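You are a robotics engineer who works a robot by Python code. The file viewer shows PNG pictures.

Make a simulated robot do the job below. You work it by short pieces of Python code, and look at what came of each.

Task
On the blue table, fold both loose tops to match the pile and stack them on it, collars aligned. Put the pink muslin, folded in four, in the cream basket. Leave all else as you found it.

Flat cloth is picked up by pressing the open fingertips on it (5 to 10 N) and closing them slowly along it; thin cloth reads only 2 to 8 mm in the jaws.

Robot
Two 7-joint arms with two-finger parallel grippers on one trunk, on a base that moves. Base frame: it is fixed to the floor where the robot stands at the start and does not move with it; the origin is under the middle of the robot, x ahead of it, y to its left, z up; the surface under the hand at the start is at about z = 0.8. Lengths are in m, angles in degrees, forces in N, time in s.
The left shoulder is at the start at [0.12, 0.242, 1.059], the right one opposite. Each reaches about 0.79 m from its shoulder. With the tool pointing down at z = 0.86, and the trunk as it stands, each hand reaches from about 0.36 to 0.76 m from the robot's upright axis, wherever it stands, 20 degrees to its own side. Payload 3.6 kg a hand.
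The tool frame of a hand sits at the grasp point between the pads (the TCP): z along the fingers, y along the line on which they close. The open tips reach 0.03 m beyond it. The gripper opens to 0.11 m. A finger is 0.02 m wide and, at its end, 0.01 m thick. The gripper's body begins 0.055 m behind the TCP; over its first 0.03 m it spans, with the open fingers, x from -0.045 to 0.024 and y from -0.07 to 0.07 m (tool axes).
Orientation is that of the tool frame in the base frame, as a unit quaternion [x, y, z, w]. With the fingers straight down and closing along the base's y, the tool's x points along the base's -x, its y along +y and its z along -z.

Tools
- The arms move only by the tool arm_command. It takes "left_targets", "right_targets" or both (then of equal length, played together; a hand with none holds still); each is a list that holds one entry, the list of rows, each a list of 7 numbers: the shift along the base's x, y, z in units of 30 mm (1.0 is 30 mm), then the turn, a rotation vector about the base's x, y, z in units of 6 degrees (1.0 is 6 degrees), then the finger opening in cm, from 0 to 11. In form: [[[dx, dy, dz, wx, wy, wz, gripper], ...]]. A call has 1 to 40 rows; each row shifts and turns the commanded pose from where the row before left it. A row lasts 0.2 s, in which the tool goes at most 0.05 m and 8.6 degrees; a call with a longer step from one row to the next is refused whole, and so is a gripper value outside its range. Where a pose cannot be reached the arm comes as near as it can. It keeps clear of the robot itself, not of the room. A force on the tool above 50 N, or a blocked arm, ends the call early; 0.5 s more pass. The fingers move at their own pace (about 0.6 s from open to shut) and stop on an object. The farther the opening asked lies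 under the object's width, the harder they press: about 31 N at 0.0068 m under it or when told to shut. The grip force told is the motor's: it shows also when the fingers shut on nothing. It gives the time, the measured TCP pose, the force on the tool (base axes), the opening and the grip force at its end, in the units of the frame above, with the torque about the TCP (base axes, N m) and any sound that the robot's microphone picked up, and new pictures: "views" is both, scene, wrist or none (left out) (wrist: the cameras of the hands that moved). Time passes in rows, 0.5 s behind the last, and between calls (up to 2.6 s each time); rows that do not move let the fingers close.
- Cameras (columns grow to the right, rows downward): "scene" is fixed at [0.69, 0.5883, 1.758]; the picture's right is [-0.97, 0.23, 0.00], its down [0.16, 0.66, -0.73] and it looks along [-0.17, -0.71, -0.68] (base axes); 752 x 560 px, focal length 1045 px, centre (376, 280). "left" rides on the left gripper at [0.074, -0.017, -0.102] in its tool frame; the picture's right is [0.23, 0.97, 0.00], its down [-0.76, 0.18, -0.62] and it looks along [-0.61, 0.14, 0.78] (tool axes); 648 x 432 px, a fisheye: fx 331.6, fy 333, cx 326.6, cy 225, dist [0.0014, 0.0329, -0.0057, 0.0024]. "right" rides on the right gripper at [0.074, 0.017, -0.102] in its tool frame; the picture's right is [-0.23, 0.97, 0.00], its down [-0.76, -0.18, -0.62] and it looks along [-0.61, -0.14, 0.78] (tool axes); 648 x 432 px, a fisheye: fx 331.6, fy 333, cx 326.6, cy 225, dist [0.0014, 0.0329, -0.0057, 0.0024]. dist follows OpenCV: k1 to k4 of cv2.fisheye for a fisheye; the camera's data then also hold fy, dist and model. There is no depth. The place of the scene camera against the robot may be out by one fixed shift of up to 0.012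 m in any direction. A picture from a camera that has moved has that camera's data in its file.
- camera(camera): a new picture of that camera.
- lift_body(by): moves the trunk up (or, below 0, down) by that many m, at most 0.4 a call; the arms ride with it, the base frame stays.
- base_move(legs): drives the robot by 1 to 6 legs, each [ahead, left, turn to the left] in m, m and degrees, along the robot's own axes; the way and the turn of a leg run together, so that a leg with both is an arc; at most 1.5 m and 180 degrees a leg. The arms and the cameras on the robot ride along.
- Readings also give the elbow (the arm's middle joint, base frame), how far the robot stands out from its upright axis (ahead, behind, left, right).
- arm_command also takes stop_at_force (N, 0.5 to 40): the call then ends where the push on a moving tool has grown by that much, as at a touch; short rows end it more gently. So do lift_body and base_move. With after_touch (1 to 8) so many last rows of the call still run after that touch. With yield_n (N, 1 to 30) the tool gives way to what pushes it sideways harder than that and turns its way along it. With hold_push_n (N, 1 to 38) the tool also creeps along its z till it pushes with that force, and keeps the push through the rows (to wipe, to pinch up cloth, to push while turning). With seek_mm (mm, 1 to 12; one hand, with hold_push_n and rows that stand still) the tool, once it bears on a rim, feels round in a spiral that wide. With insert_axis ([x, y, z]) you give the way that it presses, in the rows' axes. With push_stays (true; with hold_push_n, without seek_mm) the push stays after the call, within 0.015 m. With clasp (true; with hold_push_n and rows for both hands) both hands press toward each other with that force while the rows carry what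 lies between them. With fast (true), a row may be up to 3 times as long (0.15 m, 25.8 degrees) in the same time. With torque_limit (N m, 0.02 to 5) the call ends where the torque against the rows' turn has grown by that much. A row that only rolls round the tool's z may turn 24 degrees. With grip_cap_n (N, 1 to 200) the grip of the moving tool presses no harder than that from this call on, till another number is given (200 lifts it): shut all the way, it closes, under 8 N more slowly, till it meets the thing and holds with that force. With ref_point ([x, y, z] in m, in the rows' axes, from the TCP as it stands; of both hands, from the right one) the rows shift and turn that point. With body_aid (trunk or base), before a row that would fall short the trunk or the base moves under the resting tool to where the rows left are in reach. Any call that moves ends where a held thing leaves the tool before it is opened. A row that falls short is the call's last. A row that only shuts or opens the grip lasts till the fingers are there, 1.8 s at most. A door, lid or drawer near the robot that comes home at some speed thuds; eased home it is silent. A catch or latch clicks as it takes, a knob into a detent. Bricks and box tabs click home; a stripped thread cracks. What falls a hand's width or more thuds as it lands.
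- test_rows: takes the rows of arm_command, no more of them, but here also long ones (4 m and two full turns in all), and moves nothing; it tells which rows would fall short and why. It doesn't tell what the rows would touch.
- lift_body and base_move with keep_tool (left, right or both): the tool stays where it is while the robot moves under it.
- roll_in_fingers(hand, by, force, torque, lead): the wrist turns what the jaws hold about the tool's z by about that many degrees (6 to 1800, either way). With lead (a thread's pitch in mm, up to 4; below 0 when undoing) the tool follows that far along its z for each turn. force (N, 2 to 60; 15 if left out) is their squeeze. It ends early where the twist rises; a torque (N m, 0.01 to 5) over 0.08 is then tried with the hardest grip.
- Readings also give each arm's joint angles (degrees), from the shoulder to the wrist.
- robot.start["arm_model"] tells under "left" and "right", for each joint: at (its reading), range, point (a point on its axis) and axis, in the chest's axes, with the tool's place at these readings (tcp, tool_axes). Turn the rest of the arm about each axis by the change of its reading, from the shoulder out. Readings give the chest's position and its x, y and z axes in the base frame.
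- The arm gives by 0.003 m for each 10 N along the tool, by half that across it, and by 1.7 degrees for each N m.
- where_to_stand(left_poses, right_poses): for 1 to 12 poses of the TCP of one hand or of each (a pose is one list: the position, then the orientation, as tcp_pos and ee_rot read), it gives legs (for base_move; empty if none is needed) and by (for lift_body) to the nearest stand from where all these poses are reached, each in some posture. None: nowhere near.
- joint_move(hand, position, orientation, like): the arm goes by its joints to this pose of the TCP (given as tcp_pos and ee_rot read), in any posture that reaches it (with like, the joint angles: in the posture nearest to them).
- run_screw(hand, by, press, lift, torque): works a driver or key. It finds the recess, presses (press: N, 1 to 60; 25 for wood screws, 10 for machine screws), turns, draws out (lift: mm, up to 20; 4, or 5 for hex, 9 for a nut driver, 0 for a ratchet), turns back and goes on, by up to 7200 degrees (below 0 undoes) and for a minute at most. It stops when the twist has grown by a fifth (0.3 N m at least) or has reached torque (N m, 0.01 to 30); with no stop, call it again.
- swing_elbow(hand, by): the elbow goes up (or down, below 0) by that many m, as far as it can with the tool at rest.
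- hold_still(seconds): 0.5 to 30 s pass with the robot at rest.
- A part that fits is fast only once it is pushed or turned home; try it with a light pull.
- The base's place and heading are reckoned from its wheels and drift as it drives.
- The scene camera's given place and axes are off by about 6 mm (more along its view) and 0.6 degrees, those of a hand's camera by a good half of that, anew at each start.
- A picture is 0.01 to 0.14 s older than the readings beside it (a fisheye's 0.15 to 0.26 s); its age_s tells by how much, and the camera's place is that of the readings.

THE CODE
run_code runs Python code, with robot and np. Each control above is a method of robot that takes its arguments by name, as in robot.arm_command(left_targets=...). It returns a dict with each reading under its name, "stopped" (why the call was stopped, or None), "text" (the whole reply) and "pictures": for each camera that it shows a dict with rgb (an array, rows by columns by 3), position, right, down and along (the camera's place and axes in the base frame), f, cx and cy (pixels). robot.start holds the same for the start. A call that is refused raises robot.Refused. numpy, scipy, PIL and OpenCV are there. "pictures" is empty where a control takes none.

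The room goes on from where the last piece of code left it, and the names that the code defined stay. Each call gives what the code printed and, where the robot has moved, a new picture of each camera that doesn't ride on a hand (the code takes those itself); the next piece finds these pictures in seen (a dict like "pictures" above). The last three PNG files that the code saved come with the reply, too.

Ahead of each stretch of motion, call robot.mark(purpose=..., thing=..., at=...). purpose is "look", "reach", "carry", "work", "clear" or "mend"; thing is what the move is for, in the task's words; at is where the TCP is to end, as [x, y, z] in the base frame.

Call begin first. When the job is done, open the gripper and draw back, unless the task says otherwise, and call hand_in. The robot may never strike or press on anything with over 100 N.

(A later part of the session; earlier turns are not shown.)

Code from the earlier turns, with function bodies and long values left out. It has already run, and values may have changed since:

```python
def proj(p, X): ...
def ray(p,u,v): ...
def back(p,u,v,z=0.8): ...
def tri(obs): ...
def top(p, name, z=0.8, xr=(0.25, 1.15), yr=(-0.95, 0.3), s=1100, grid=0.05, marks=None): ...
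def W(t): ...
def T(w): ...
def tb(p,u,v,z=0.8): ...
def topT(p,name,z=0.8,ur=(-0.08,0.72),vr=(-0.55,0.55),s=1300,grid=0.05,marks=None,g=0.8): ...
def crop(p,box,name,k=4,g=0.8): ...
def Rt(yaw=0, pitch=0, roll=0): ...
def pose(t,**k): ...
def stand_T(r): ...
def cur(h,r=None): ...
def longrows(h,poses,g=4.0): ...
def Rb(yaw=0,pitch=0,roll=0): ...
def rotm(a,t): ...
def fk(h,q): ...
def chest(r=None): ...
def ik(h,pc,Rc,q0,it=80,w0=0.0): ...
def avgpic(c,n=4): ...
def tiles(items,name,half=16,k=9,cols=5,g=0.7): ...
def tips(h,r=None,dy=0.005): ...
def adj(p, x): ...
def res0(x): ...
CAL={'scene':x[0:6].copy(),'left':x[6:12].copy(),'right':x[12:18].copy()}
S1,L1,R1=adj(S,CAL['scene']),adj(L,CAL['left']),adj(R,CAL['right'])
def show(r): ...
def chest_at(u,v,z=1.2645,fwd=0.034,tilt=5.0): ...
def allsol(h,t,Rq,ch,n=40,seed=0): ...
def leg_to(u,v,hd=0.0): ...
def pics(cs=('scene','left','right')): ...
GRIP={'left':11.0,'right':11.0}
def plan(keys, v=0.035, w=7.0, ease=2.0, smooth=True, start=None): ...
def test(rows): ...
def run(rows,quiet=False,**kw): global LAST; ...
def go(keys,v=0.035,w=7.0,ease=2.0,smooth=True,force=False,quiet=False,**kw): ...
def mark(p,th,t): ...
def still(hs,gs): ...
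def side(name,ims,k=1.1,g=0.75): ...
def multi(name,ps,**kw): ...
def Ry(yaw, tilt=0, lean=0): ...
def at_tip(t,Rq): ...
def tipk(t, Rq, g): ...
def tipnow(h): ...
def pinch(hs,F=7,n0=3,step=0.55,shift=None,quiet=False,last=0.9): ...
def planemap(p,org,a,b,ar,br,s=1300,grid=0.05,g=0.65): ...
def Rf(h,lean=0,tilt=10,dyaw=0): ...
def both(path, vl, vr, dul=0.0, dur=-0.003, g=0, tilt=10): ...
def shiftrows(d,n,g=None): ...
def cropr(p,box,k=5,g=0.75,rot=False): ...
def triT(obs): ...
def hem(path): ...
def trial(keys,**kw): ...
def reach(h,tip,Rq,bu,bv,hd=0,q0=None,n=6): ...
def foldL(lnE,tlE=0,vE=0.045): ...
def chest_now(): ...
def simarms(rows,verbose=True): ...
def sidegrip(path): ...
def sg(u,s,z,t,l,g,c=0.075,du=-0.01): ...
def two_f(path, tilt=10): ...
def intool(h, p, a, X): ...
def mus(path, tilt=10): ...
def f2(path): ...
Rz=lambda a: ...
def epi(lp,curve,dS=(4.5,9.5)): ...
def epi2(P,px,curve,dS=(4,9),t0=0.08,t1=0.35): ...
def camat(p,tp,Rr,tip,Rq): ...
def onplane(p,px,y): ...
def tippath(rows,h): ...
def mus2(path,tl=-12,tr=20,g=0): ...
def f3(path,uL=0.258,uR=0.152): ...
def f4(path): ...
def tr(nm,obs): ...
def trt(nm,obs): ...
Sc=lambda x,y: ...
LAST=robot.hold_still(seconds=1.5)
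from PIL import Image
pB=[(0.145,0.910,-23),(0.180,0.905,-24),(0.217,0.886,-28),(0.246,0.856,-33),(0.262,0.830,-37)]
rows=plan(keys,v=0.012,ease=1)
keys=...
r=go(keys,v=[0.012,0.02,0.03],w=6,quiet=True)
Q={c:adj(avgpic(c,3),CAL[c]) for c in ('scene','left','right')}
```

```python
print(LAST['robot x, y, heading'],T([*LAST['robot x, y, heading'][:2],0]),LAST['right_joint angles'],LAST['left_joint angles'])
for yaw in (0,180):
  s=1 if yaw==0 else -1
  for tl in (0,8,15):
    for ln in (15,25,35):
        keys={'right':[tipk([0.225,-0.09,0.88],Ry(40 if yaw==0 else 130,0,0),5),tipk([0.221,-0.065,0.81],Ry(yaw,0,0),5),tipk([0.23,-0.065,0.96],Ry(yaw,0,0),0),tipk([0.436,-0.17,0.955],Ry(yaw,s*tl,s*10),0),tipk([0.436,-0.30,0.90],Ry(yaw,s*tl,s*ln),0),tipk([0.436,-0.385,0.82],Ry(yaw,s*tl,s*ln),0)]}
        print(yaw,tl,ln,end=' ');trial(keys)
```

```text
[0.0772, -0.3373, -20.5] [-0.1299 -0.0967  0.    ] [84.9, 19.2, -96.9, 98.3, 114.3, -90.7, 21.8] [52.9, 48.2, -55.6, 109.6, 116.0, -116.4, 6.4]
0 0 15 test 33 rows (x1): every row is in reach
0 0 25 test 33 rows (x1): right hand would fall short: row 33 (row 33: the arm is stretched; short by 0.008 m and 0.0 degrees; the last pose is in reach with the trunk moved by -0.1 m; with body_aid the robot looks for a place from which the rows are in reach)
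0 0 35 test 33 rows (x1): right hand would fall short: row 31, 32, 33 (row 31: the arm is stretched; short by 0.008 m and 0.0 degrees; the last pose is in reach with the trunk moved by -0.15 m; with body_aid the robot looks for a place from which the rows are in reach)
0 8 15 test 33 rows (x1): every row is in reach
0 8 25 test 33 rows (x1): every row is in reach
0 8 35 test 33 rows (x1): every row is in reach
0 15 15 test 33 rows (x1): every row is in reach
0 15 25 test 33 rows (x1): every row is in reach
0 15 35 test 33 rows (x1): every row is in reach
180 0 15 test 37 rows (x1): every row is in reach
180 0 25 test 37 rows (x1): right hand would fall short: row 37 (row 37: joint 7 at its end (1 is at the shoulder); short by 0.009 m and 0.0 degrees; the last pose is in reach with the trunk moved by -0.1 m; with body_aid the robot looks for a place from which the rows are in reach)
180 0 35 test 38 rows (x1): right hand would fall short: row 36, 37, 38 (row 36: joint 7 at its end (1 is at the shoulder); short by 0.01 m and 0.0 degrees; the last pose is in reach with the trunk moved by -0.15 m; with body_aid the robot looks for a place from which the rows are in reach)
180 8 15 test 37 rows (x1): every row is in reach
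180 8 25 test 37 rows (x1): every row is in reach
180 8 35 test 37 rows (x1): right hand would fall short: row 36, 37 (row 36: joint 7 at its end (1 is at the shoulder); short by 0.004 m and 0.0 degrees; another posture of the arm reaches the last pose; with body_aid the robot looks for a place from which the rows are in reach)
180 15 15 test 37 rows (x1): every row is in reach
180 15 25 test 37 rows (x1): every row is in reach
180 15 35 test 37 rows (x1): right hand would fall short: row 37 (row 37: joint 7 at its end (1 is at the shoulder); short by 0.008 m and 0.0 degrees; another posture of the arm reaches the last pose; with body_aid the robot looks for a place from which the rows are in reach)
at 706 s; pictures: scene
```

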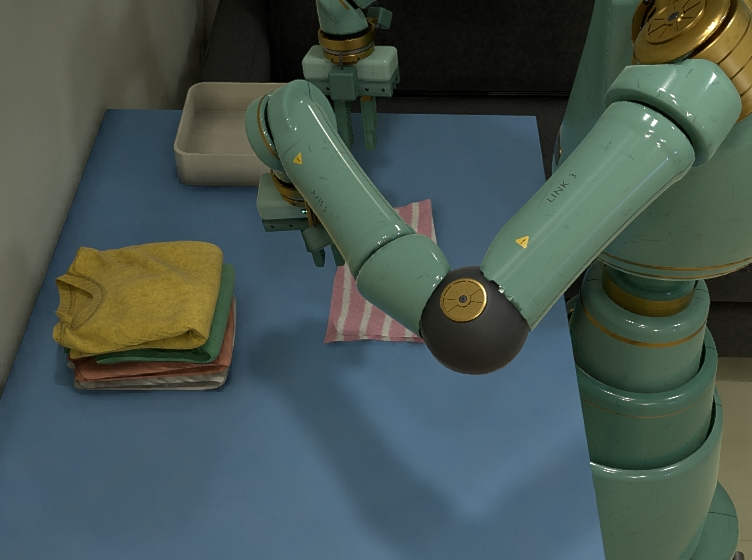

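```python
keys={'right':[tipk([0.235,-0.095,0.915],Ry(35,3,0),4),tipk([0.221,-0.067,0.85],Ry(0,3,0),5)],
      'left':[tipk([0.325,0.08,0.965],Ry(-110,15,-4),4),tipk([0.355,0.07,0.975],Ry(-130,20,0),6)]}
rows=plan(keys,v=0.03,w=7)
ok=test(rows);o=simarms(rows)
if ok:
    mark('reach','pink muslin',[0.221,-0.067,0.835])
    r=run(rows,quiet=True)
    Q={c:adj(avgpic(c,3),CAL[c]) for c in ('scene','left','right')}
    Image.fromarray(np.hstack([Q['left']['rgb'],Q['right']['rgb']])).save('h.png')
    multi('m.png',[Q['scene'],Q['left'],Q['right']],z=0.804,ur=(0.1,0.36),vr=(-0.26,0.12),s=1400)
    print(tipnow('right'))
```

```text
test 14 rows (x1): every row is in reach
min arm-arm 0.206 at row 11 [0.35 0.08 1.  ] [ 0.22 -0.08  1.  ]
[ 0.2209 -0.0669  0.8506]
at 710 s; pictures: scene, h.png, m.png
```

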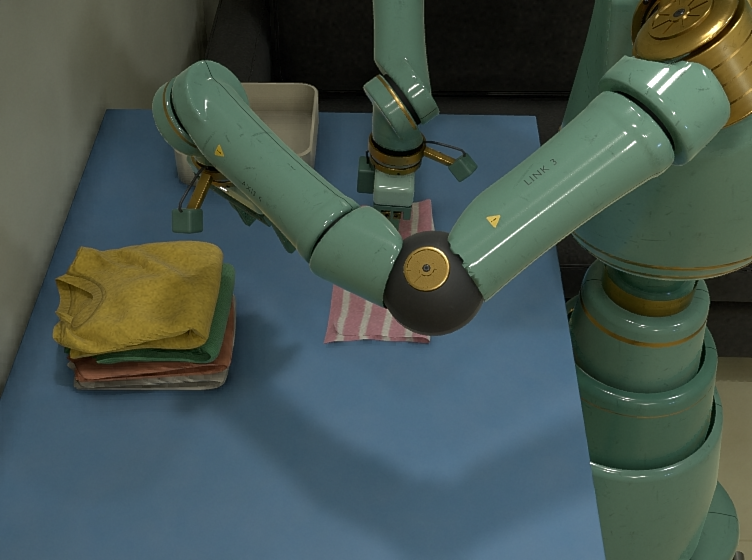

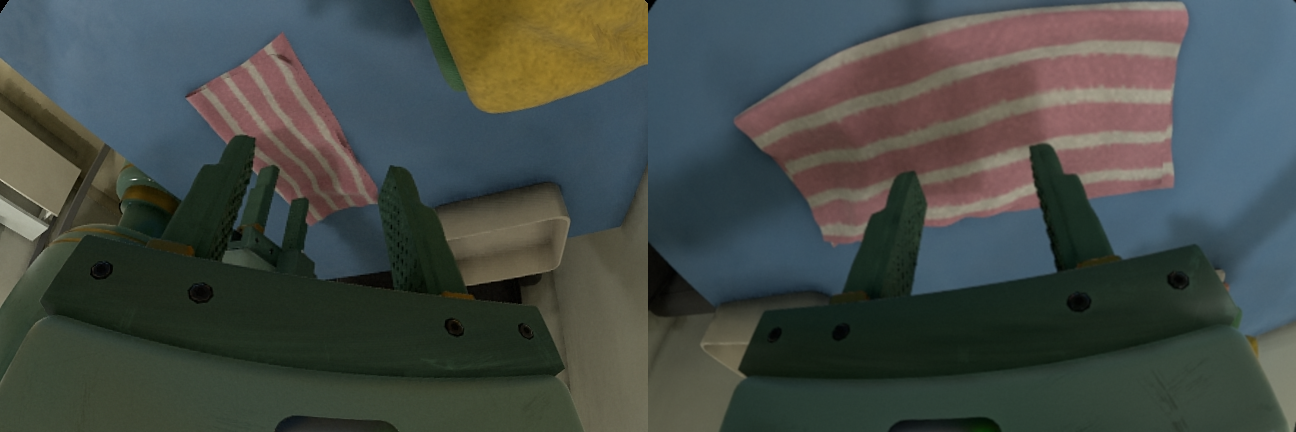

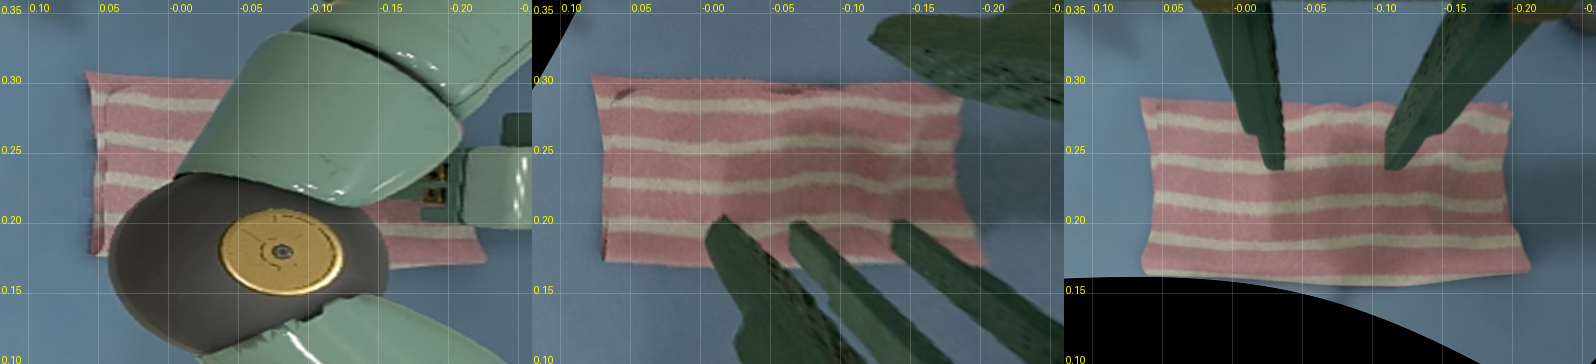

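```python
mark('reach','pink muslin',[0.222,-0.069,0.833])
r=go({'right':[tipk([0.222,-0.069,0.809],Ry(0,3,0),5)]},v=0.02,ease=1.5,quiet=True)
r=pinch(['right'],F=8,n0=4,step=0.5)
Q={c:adj(avgpic(c,3),CAL[c]) for c in ('scene','left','right')}
Image.fromarray(np.hstack([np.array(cropr(Q['left'],(170,20,420,240),k=4))[:864],np.array(cropr(Q['right'],(0,0,648,432),k=2))])).save('h.png')
```

```text
test 4 rows (x1): every row is in reach
left T [0.3618 0.0781 1.0029] zax [-0.22 -0.26 -0.94] yax [ 0.77 -0.64 -0.01] w 0.0589 gf 0.1 F [-0.5  0.9  0.3] q [58.5, 38.9, -48.6, 89.0, 128.2, -128.9, -36.7] elb [0.18 0.3  1.12]
right T [ 0.2213 -0.0682  0.8299] zax [ 0.05  0.   -1.  ] yax [0.   1.   0.01] w 0.0029 gf 8.4 F [0.6 1.6 7.8] q [76.5, -3.2, -116.2, 85.0, 89.7, -76.0, 114.2] elb [ 0.19 -0.33  1.15]
base [-0.1299 -0.0966] -5.7 chest [-0.1012 -0.0986  1.2634] 5.0 out [0.56, 0.28, 0.5, 0.3] t 725.1 stopped None
  > right joints allow a turn about the tool's z of: [50.0, -280.0]
at 725 s; pictures: scene
```

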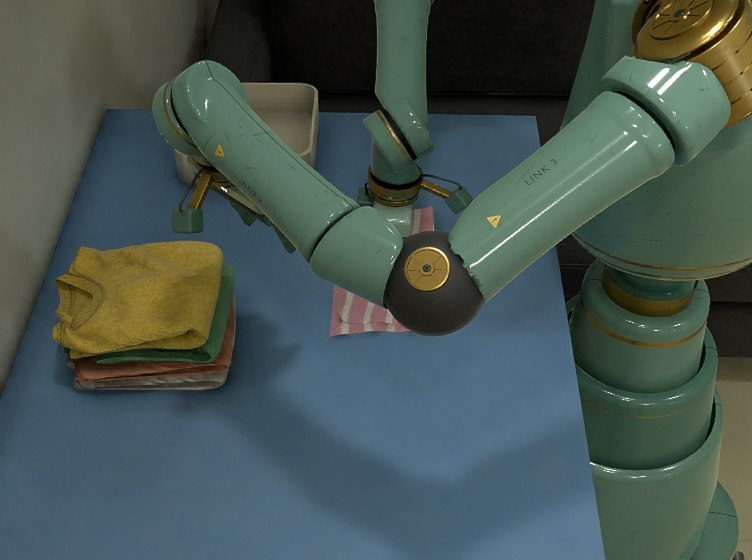

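```python
Q={c:adj(avgpic(c,3),CAL[c]) for c in ('scene','left','right')}
cropr(Q['left'],(170,20,420,240),k=4).save('l.png')
cropr(Q['right'],(0,0,648,300),k=2).save('r.png')
multi('m.png',[Q['scene'],Q['left'],Q['right']],z=0.803,ur=(0.1,0.36),vr=(-0.26,0.12),s=1400)
```

```text
at 725 s; pictures: l.png, r.png, m.png
```

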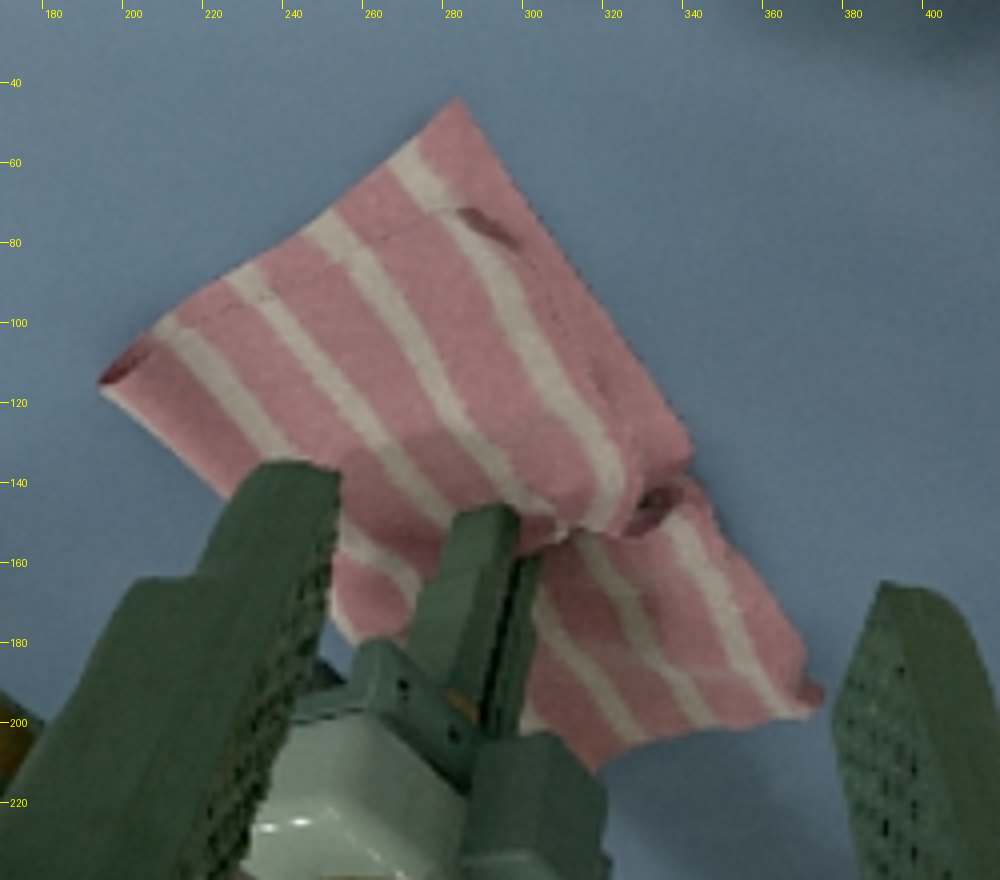

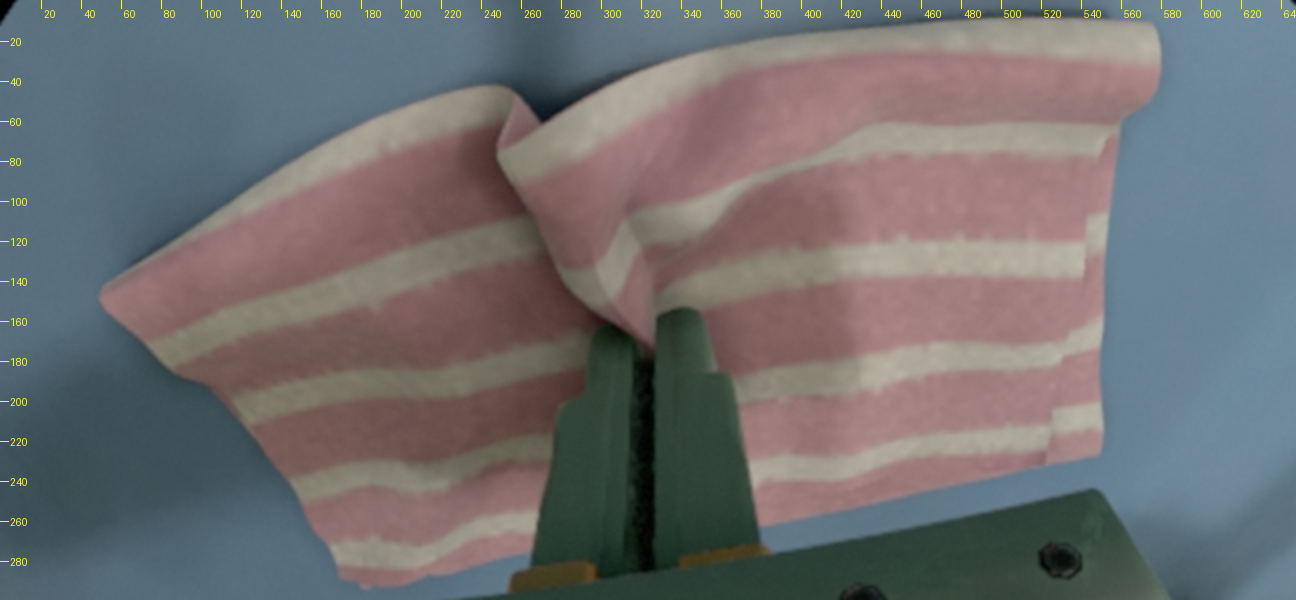

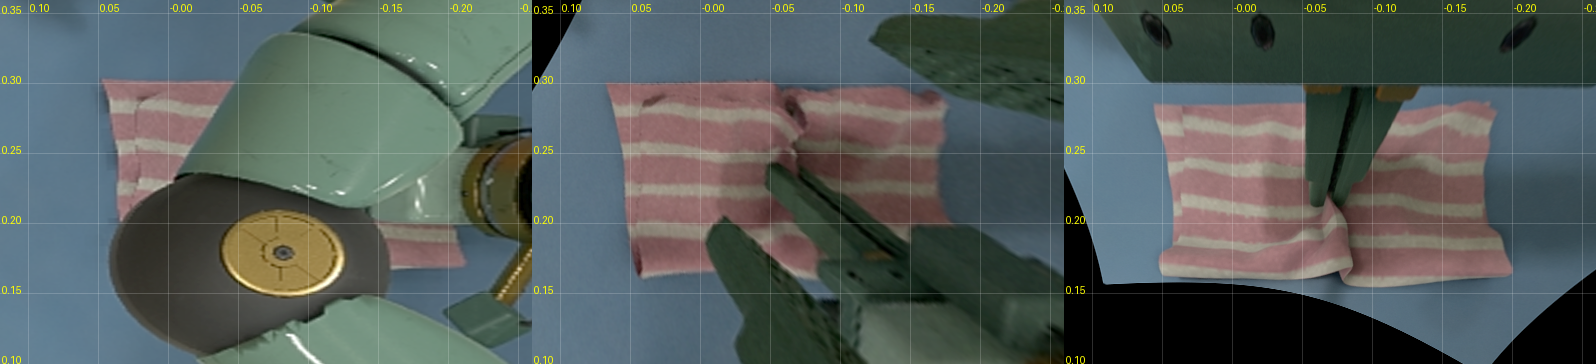

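```python
mark('work','pink muslin',[0.222,-0.069,0.87])
r=go({'right':[tipk([0.222,-0.069,0.84],Ry(0,3,0),0)]},v=0.008,ease=1.5,quiet=True)
print(r['right_grip_width'],r['right_finger_force'],r['right_force'])
Q={c:adj(avgpic(c,3),CAL[c]) for c in ('scene','left','right')}
cropr(Q['left'],(170,20,420,240),k=4).save('l.png')
cropr(Q['right'],(0,0,648,300),k=2).save('r.png')
```

```text
test 7 rows (x1): every row is in reach
0.0029 8.6 [-0.1, 0.7, 0.8]
at 727 s; pictures: scene, l.png, r.png
```

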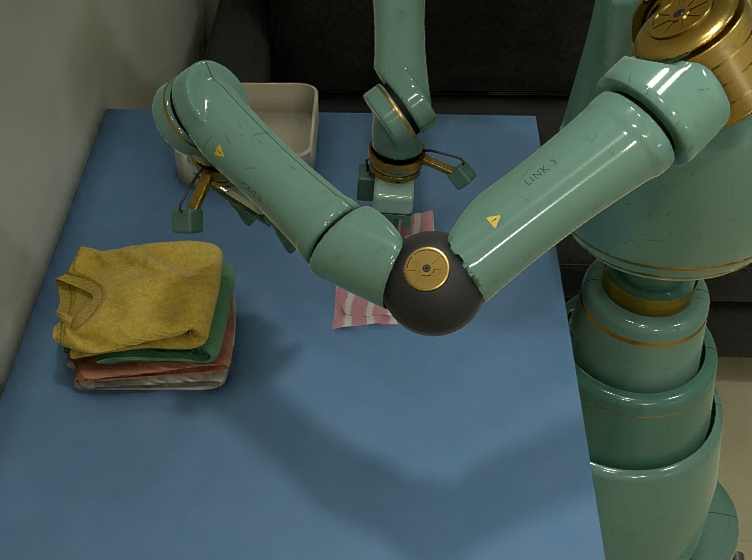

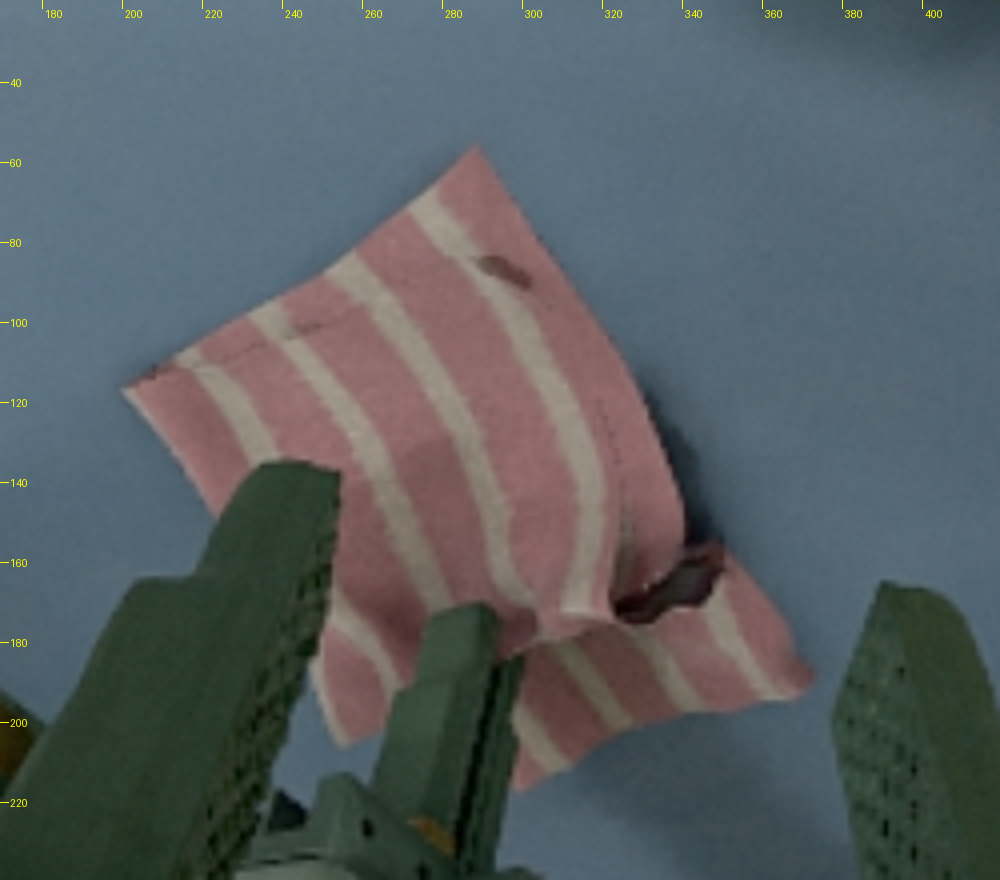

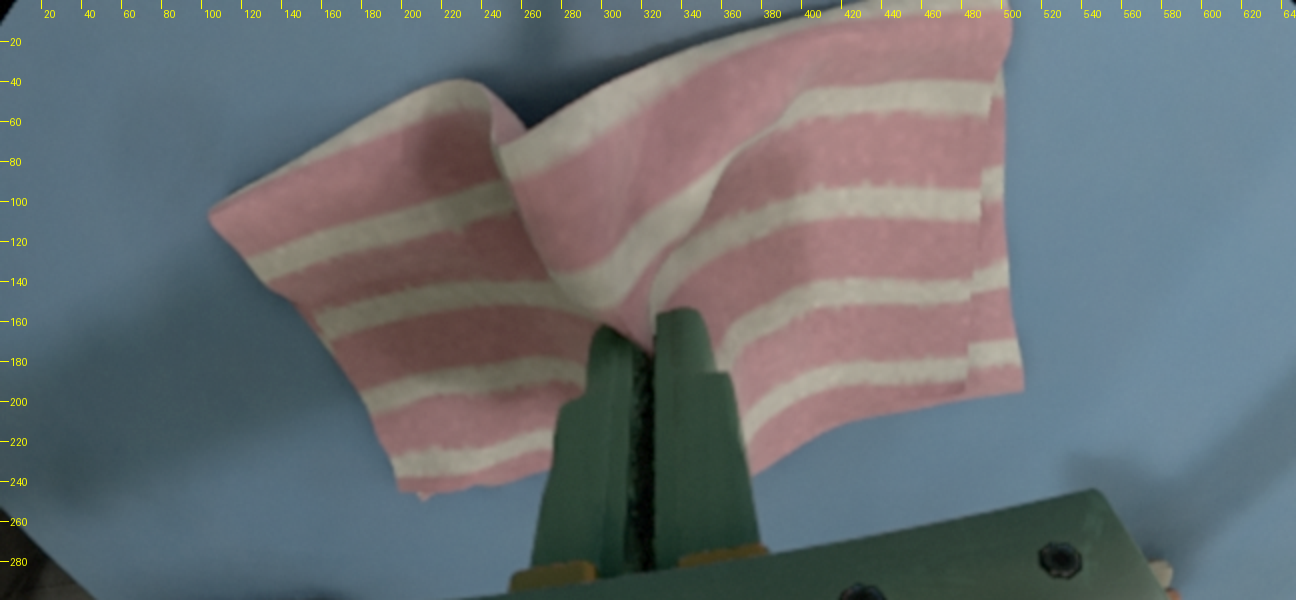

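```python
mark('work','pink muslin',[0.245,-0.085,0.975])
r=go({'right':[tipk([0.222,-0.069,0.90],Ry(0,3,0),0),tipk([0.23,-0.075,0.93],Ry(0,3,0),0),tipk([0.245,-0.085,0.945],Ry(0,3,0),0)]},v=0.014,ease=2,quiet=True)
print(r['right_grip_width'],r['right_finger_force'],r['right_force'])
Q={c:adj(avgpic(c,3),CAL[c]) for c in ('scene','left','right')}
cropr(Q['left'],(200,80,450,300),k=4).save('l.png')
cropr(Q['right'],(130,0,520,300),k=3).save('r.png')
```

```text
test 11 rows (x1): every row is in reach
0.0029 8.3 [-0.3, 0.7, 0.8]
at 730 s; pictures: scene, l.png, r.png
```

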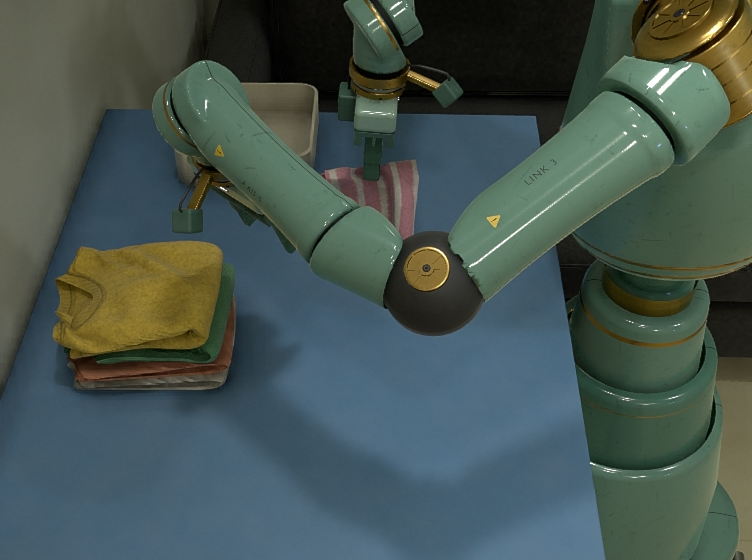

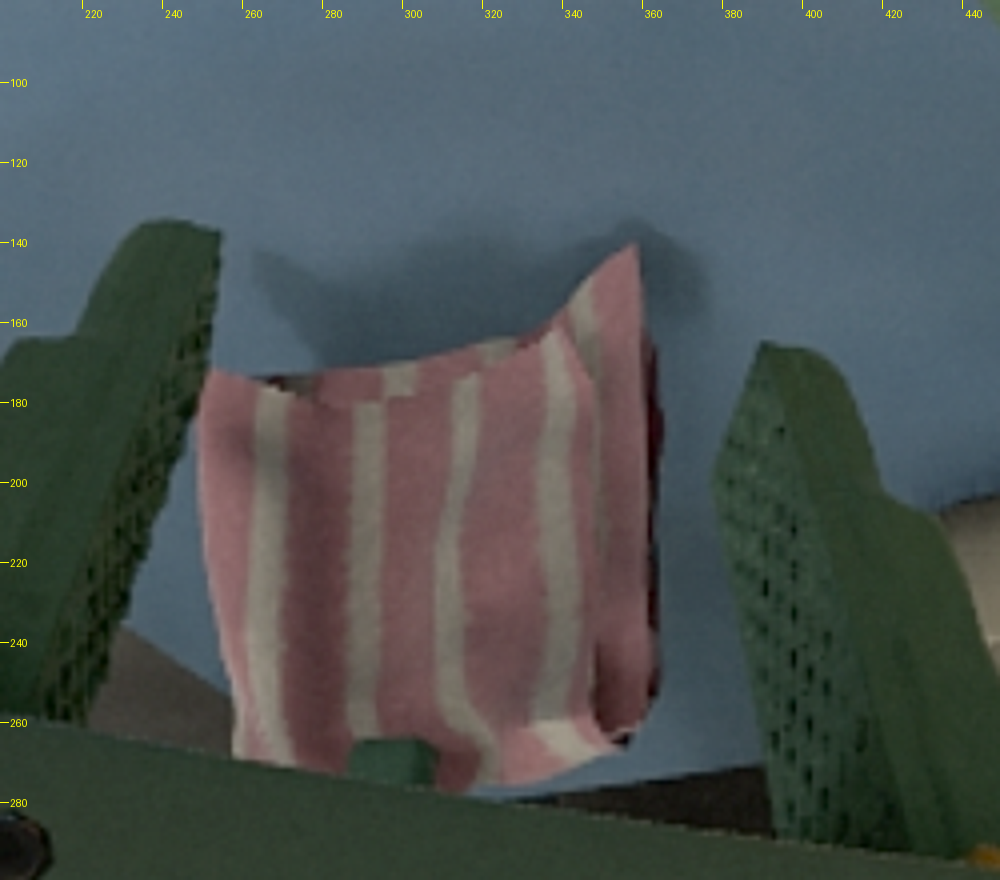

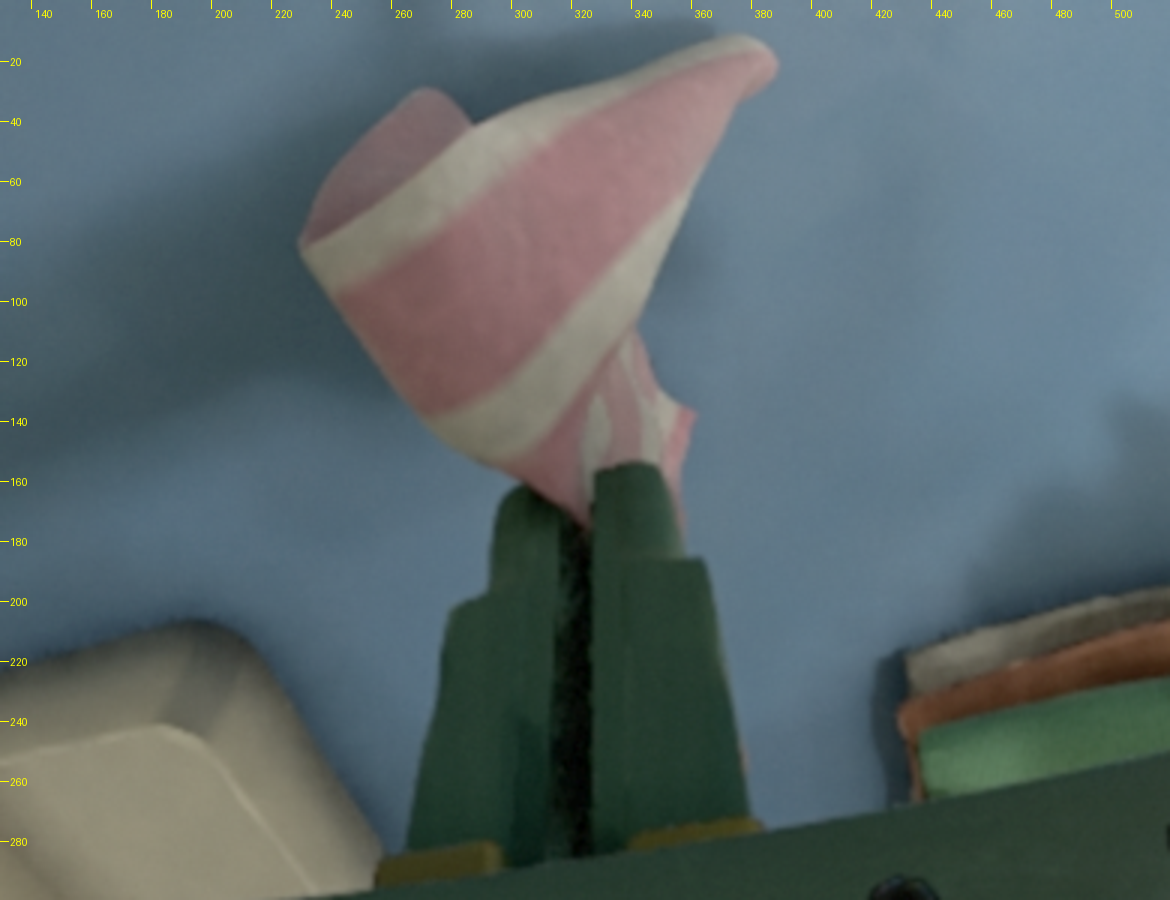

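```python
pr=[([0.34,-0.11,0.948],3,0),([0.418,-0.155,0.94],4,4),([0.434,-0.215,0.925],5,12),([0.434,-0.28,0.90],5,20),([0.434,-0.335,0.872],5,22)]
pl=[([0.33,0.09,0.995],-122,16),([0.30,0.105,1.01],-112,11),([0.27,0.115,1.02],-102,6),([0.25,0.12,1.025],-95,2),([0.24,0.12,1.025],-90,0)]
keys={'right':[tipk(t,Ry(0,tl,ln),0) for t,tl,ln in pr],'left':[tipk(t,Ry(y,tl,0),6) for t,y,tl in pl]}
rows=plan(keys,v=[0.022,0.02,0.016,0.014,0.012],w=6)
ok=test(rows);o=simarms(rows);print(np.round(o['left'][-1][0],2))
if ok:
    mark('carry','pink muslin',[0.434,-0.385,0.845])
    r=run(rows,quiet=True)
    print(r['right_grip_width'],r['right_force'],tipnow('right'))
    Q={c:adj(avgpic(c,3),CAL[c]) for c in ('scene','left','right')}
    cropr(Q['scene'],(150,20,370,220),k=4).save('l.png')
    cropr(Q['right'],(0,0,648,400),k=2).save('r.png')
```

```text
test 26 rows (x1): every row is in reach
min arm-arm 0.192 at row 3 [0.35 0.09 1.01] [ 0.29 -0.09  1.01]
[[-0.06  0.07  1.26]
 [-0.06  0.14  1.26]
 [-0.01  0.22  1.24]
 [ 0.13  0.38  1.19]
 [ 0.18  0.3   1.21]
 [ 0.24  0.12  1.24]
 [ 0.24  0.12  1.19]
 [ 0.24  0.12  1.05]]
0.0029 [-0.6, 0.4, 1.7] [ 0.4339 -0.3343  0.8718]
at 736 s; pictures: scene, l.png, r.png
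```

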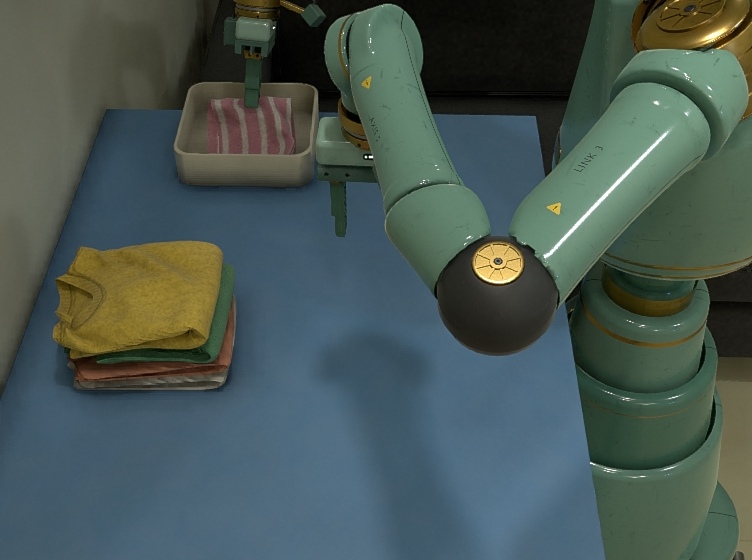

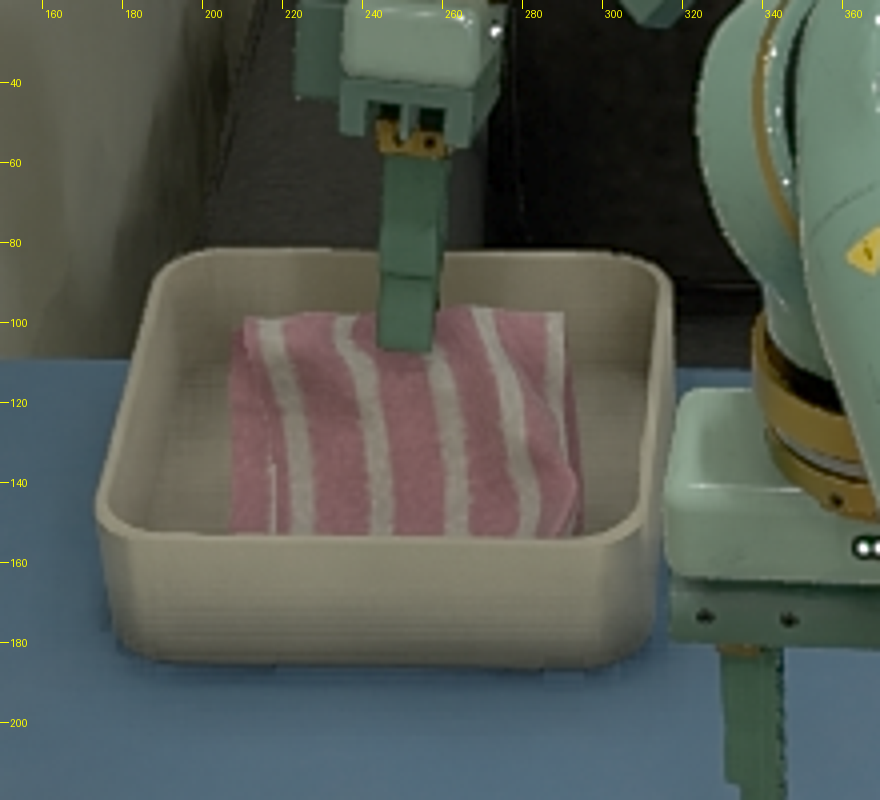

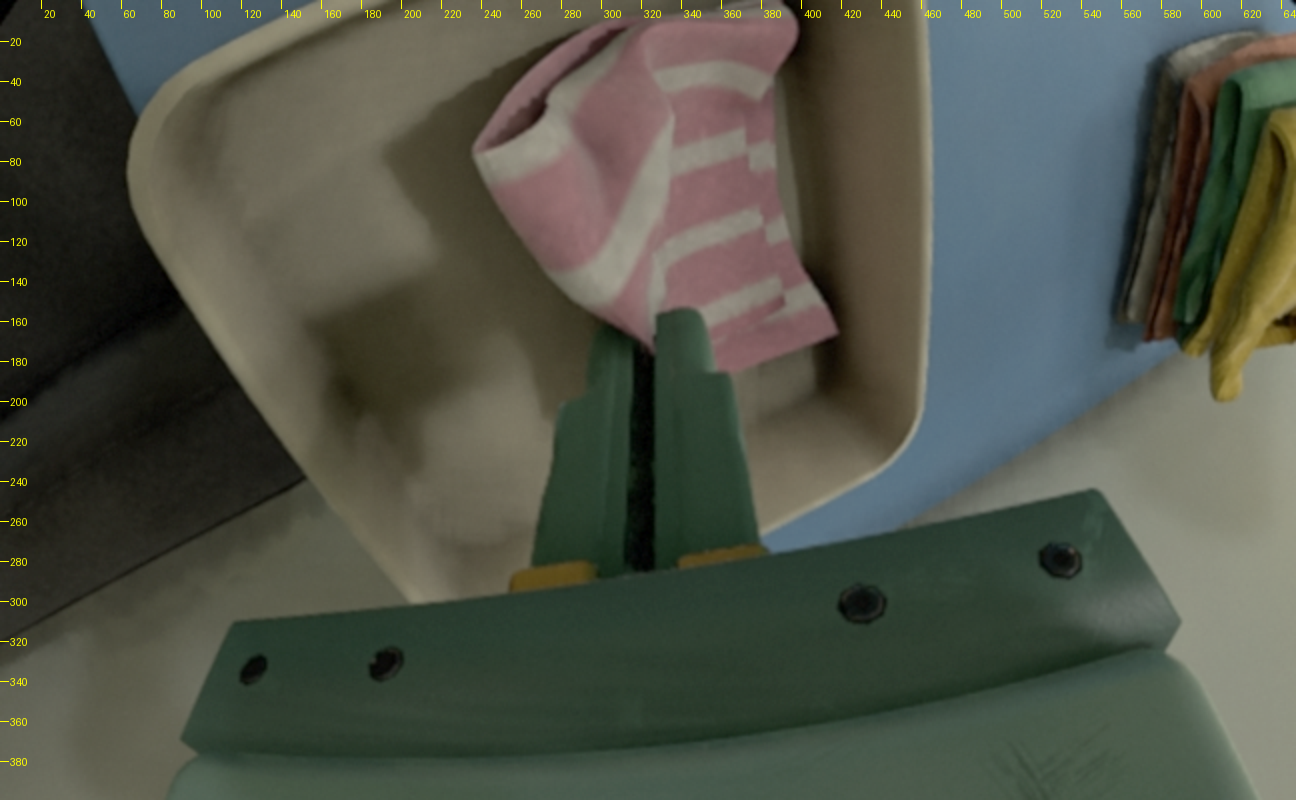

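```python
p=Q['right']
print('rim right inner',[tb(p,x,y,0.862) for x,y in [(72,108),(110,172),(160,240),(200,293)]])
print('rim left inner',[tb(p,x,y,0.862) for x,y in [(459,20),(460,100),(458,195)]])
print('rim near/far',[tb(p,x,y,0.862) for x,y in [(120,34),(180,6),(410,248),(385,260)]])
print('trail',[tb(p,x,y,0.807) for x,y in [(418,166),(398,128),(388,90),(387,45),(398,15)]])
multi('m.png',[p],z=0.806,ur=(0.30,0.58),vr=(-0.47,-0.19),s=2500)
```

```text
rim right inner [array([ 0.3642, -0.4215,  0.862 ]), array([ 0.3952, -0.4214,  0.862 ]), array([ 0.4373, -0.4195,  0.862 ]), array([ 0.4812, -0.4194,  0.862 ])]
rim left inner [array([ 0.3812, -0.2465,  0.862 ]), array([ 0.4262, -0.2465,  0.862 ]), array([ 0.4965, -0.244 ,  0.862 ])]
rim near/far [array([ 0.3479, -0.3925,  0.862 ]), array([ 0.3472, -0.369 ,  0.862 ]), array([ 0.5252, -0.2848,  0.862 ]), array([ 0.5248, -0.3052,  0.862 ])]
trail [array([ 0.5056, -0.2396,  0.807 ]), array([ 0.4649, -0.2561,  0.807 ]), array([ 0.4336, -0.2612,  0.807 ]), array([ 0.4026, -0.258 ,  0.807 ]), array([ 0.3845, -0.2472,  0.807 ])]
at 736 s; pictures: m.png
```

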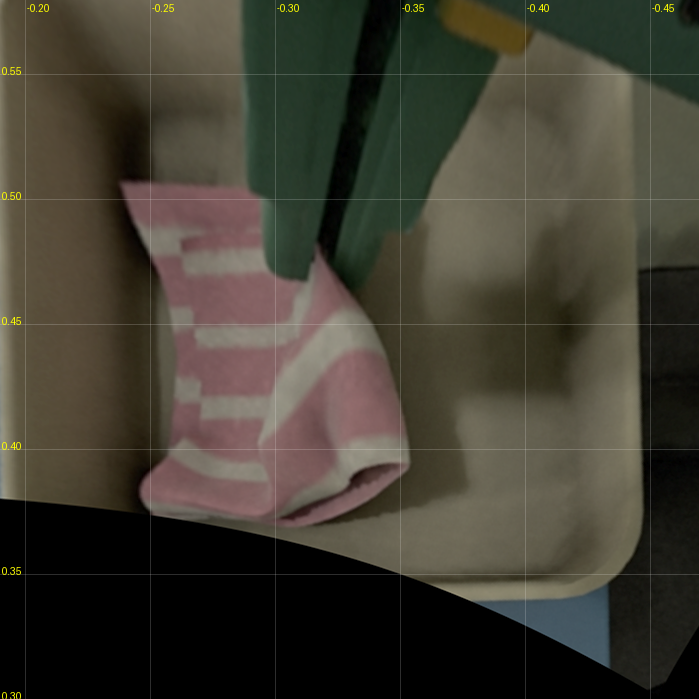

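```python
pr=[([0.434,-0.362,0.856],5,20),([0.434,-0.380,0.837],5,15),([0.434,-0.387,0.820],5,12)]
r=go({'right':[tipk(t,Ry(0,tl,ln),0) for t,tl,ln in pr]},v=0.011,w=4,quiet=True)
print(r['right_grip_width'],r['right_force'],tipnow('right'))
Q={c:adj(avgpic(c,3),CAL[c]) for c in ('scene','right')}
cropr(Q['scene'],(150,20,370,220),k=4).save('l.png')
cropr(Q['right'],(0,0,648,400),k=2).save('r.png')
```

```text
test 9 rows (x1): every row is in reach
0.0029 [-0.4, 0.5, 1.3] [ 0.4337 -0.387   0.8201]
at 738 s; pictures: scene, l.png, r.png
```

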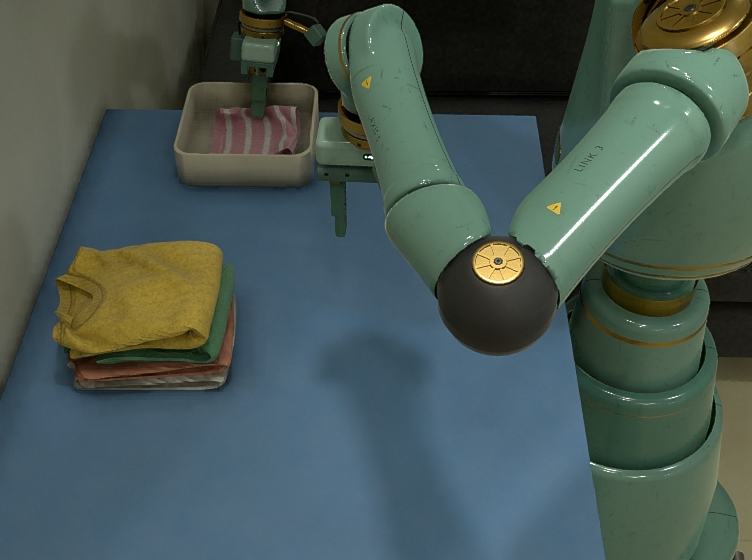

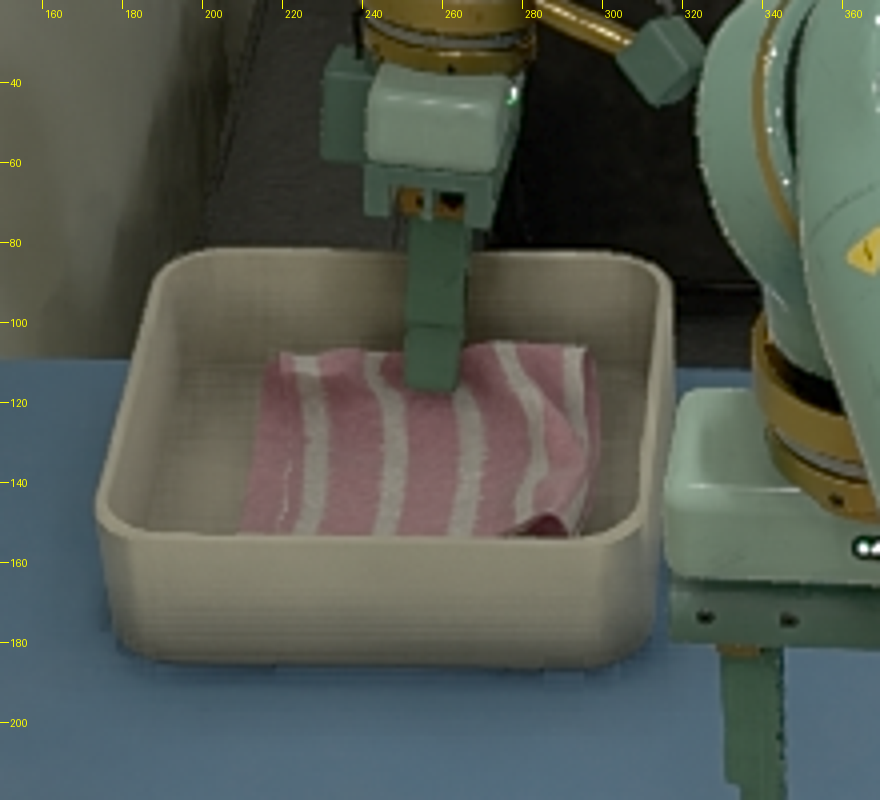

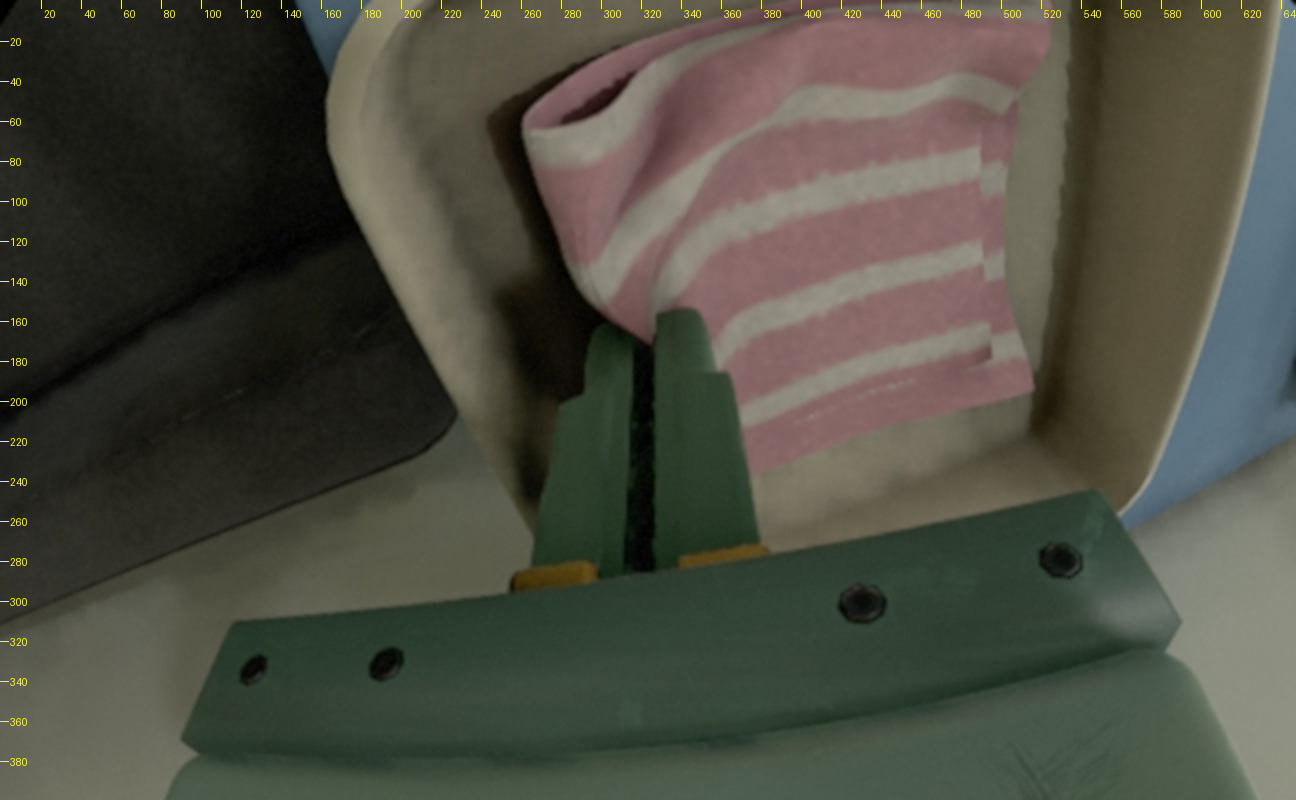

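```python
mark('clear','pink muslin',[0.40,-0.345,1.0])
rows={'right':[[0,0,0,0,0,0,1.1],[0,0,0,0,0,0,1.1]]}
GRIP['right']=1.1
rows['right']+=plan({'right':[tipk([0.434,-0.391,0.838],Ry(0,5,11),1.1),tipk([0.433,-0.391,0.875],Ry(0,5,8),1.1),tipk([0.42,-0.37,0.93],Ry(0,3,3),3),tipk([0.40,-0.345,0.97],Ry(0,0,0),7)]},v=[0.008,0.015,0.025,0.03])['right']
if test(rows): r=run(rows,quiet=True)
print(r['right_grip_width'],r['right_force'],tipnow('right'))
Q={c:adj(avgpic(c,4),CAL[c]) for c in ('scene','right')}
cropr(Q['scene'],(150,20,370,220),k=4).save('l.png')
cropr(Q['right'],(150,0,520,280),k=3).save('r.png')
multi('m.png',[Q['right']],z=0.81,ur=(0.30,0.58),vr=(-0.47,-0.19),s=2800)
```

```text
test 13 rows (x1): every row is in reach
0.0696 [0.0, 0.9, 1.2] [ 0.4    -0.3455  0.9702]
at 741 s; pictures: scene, l.png, r.png, m.png
```

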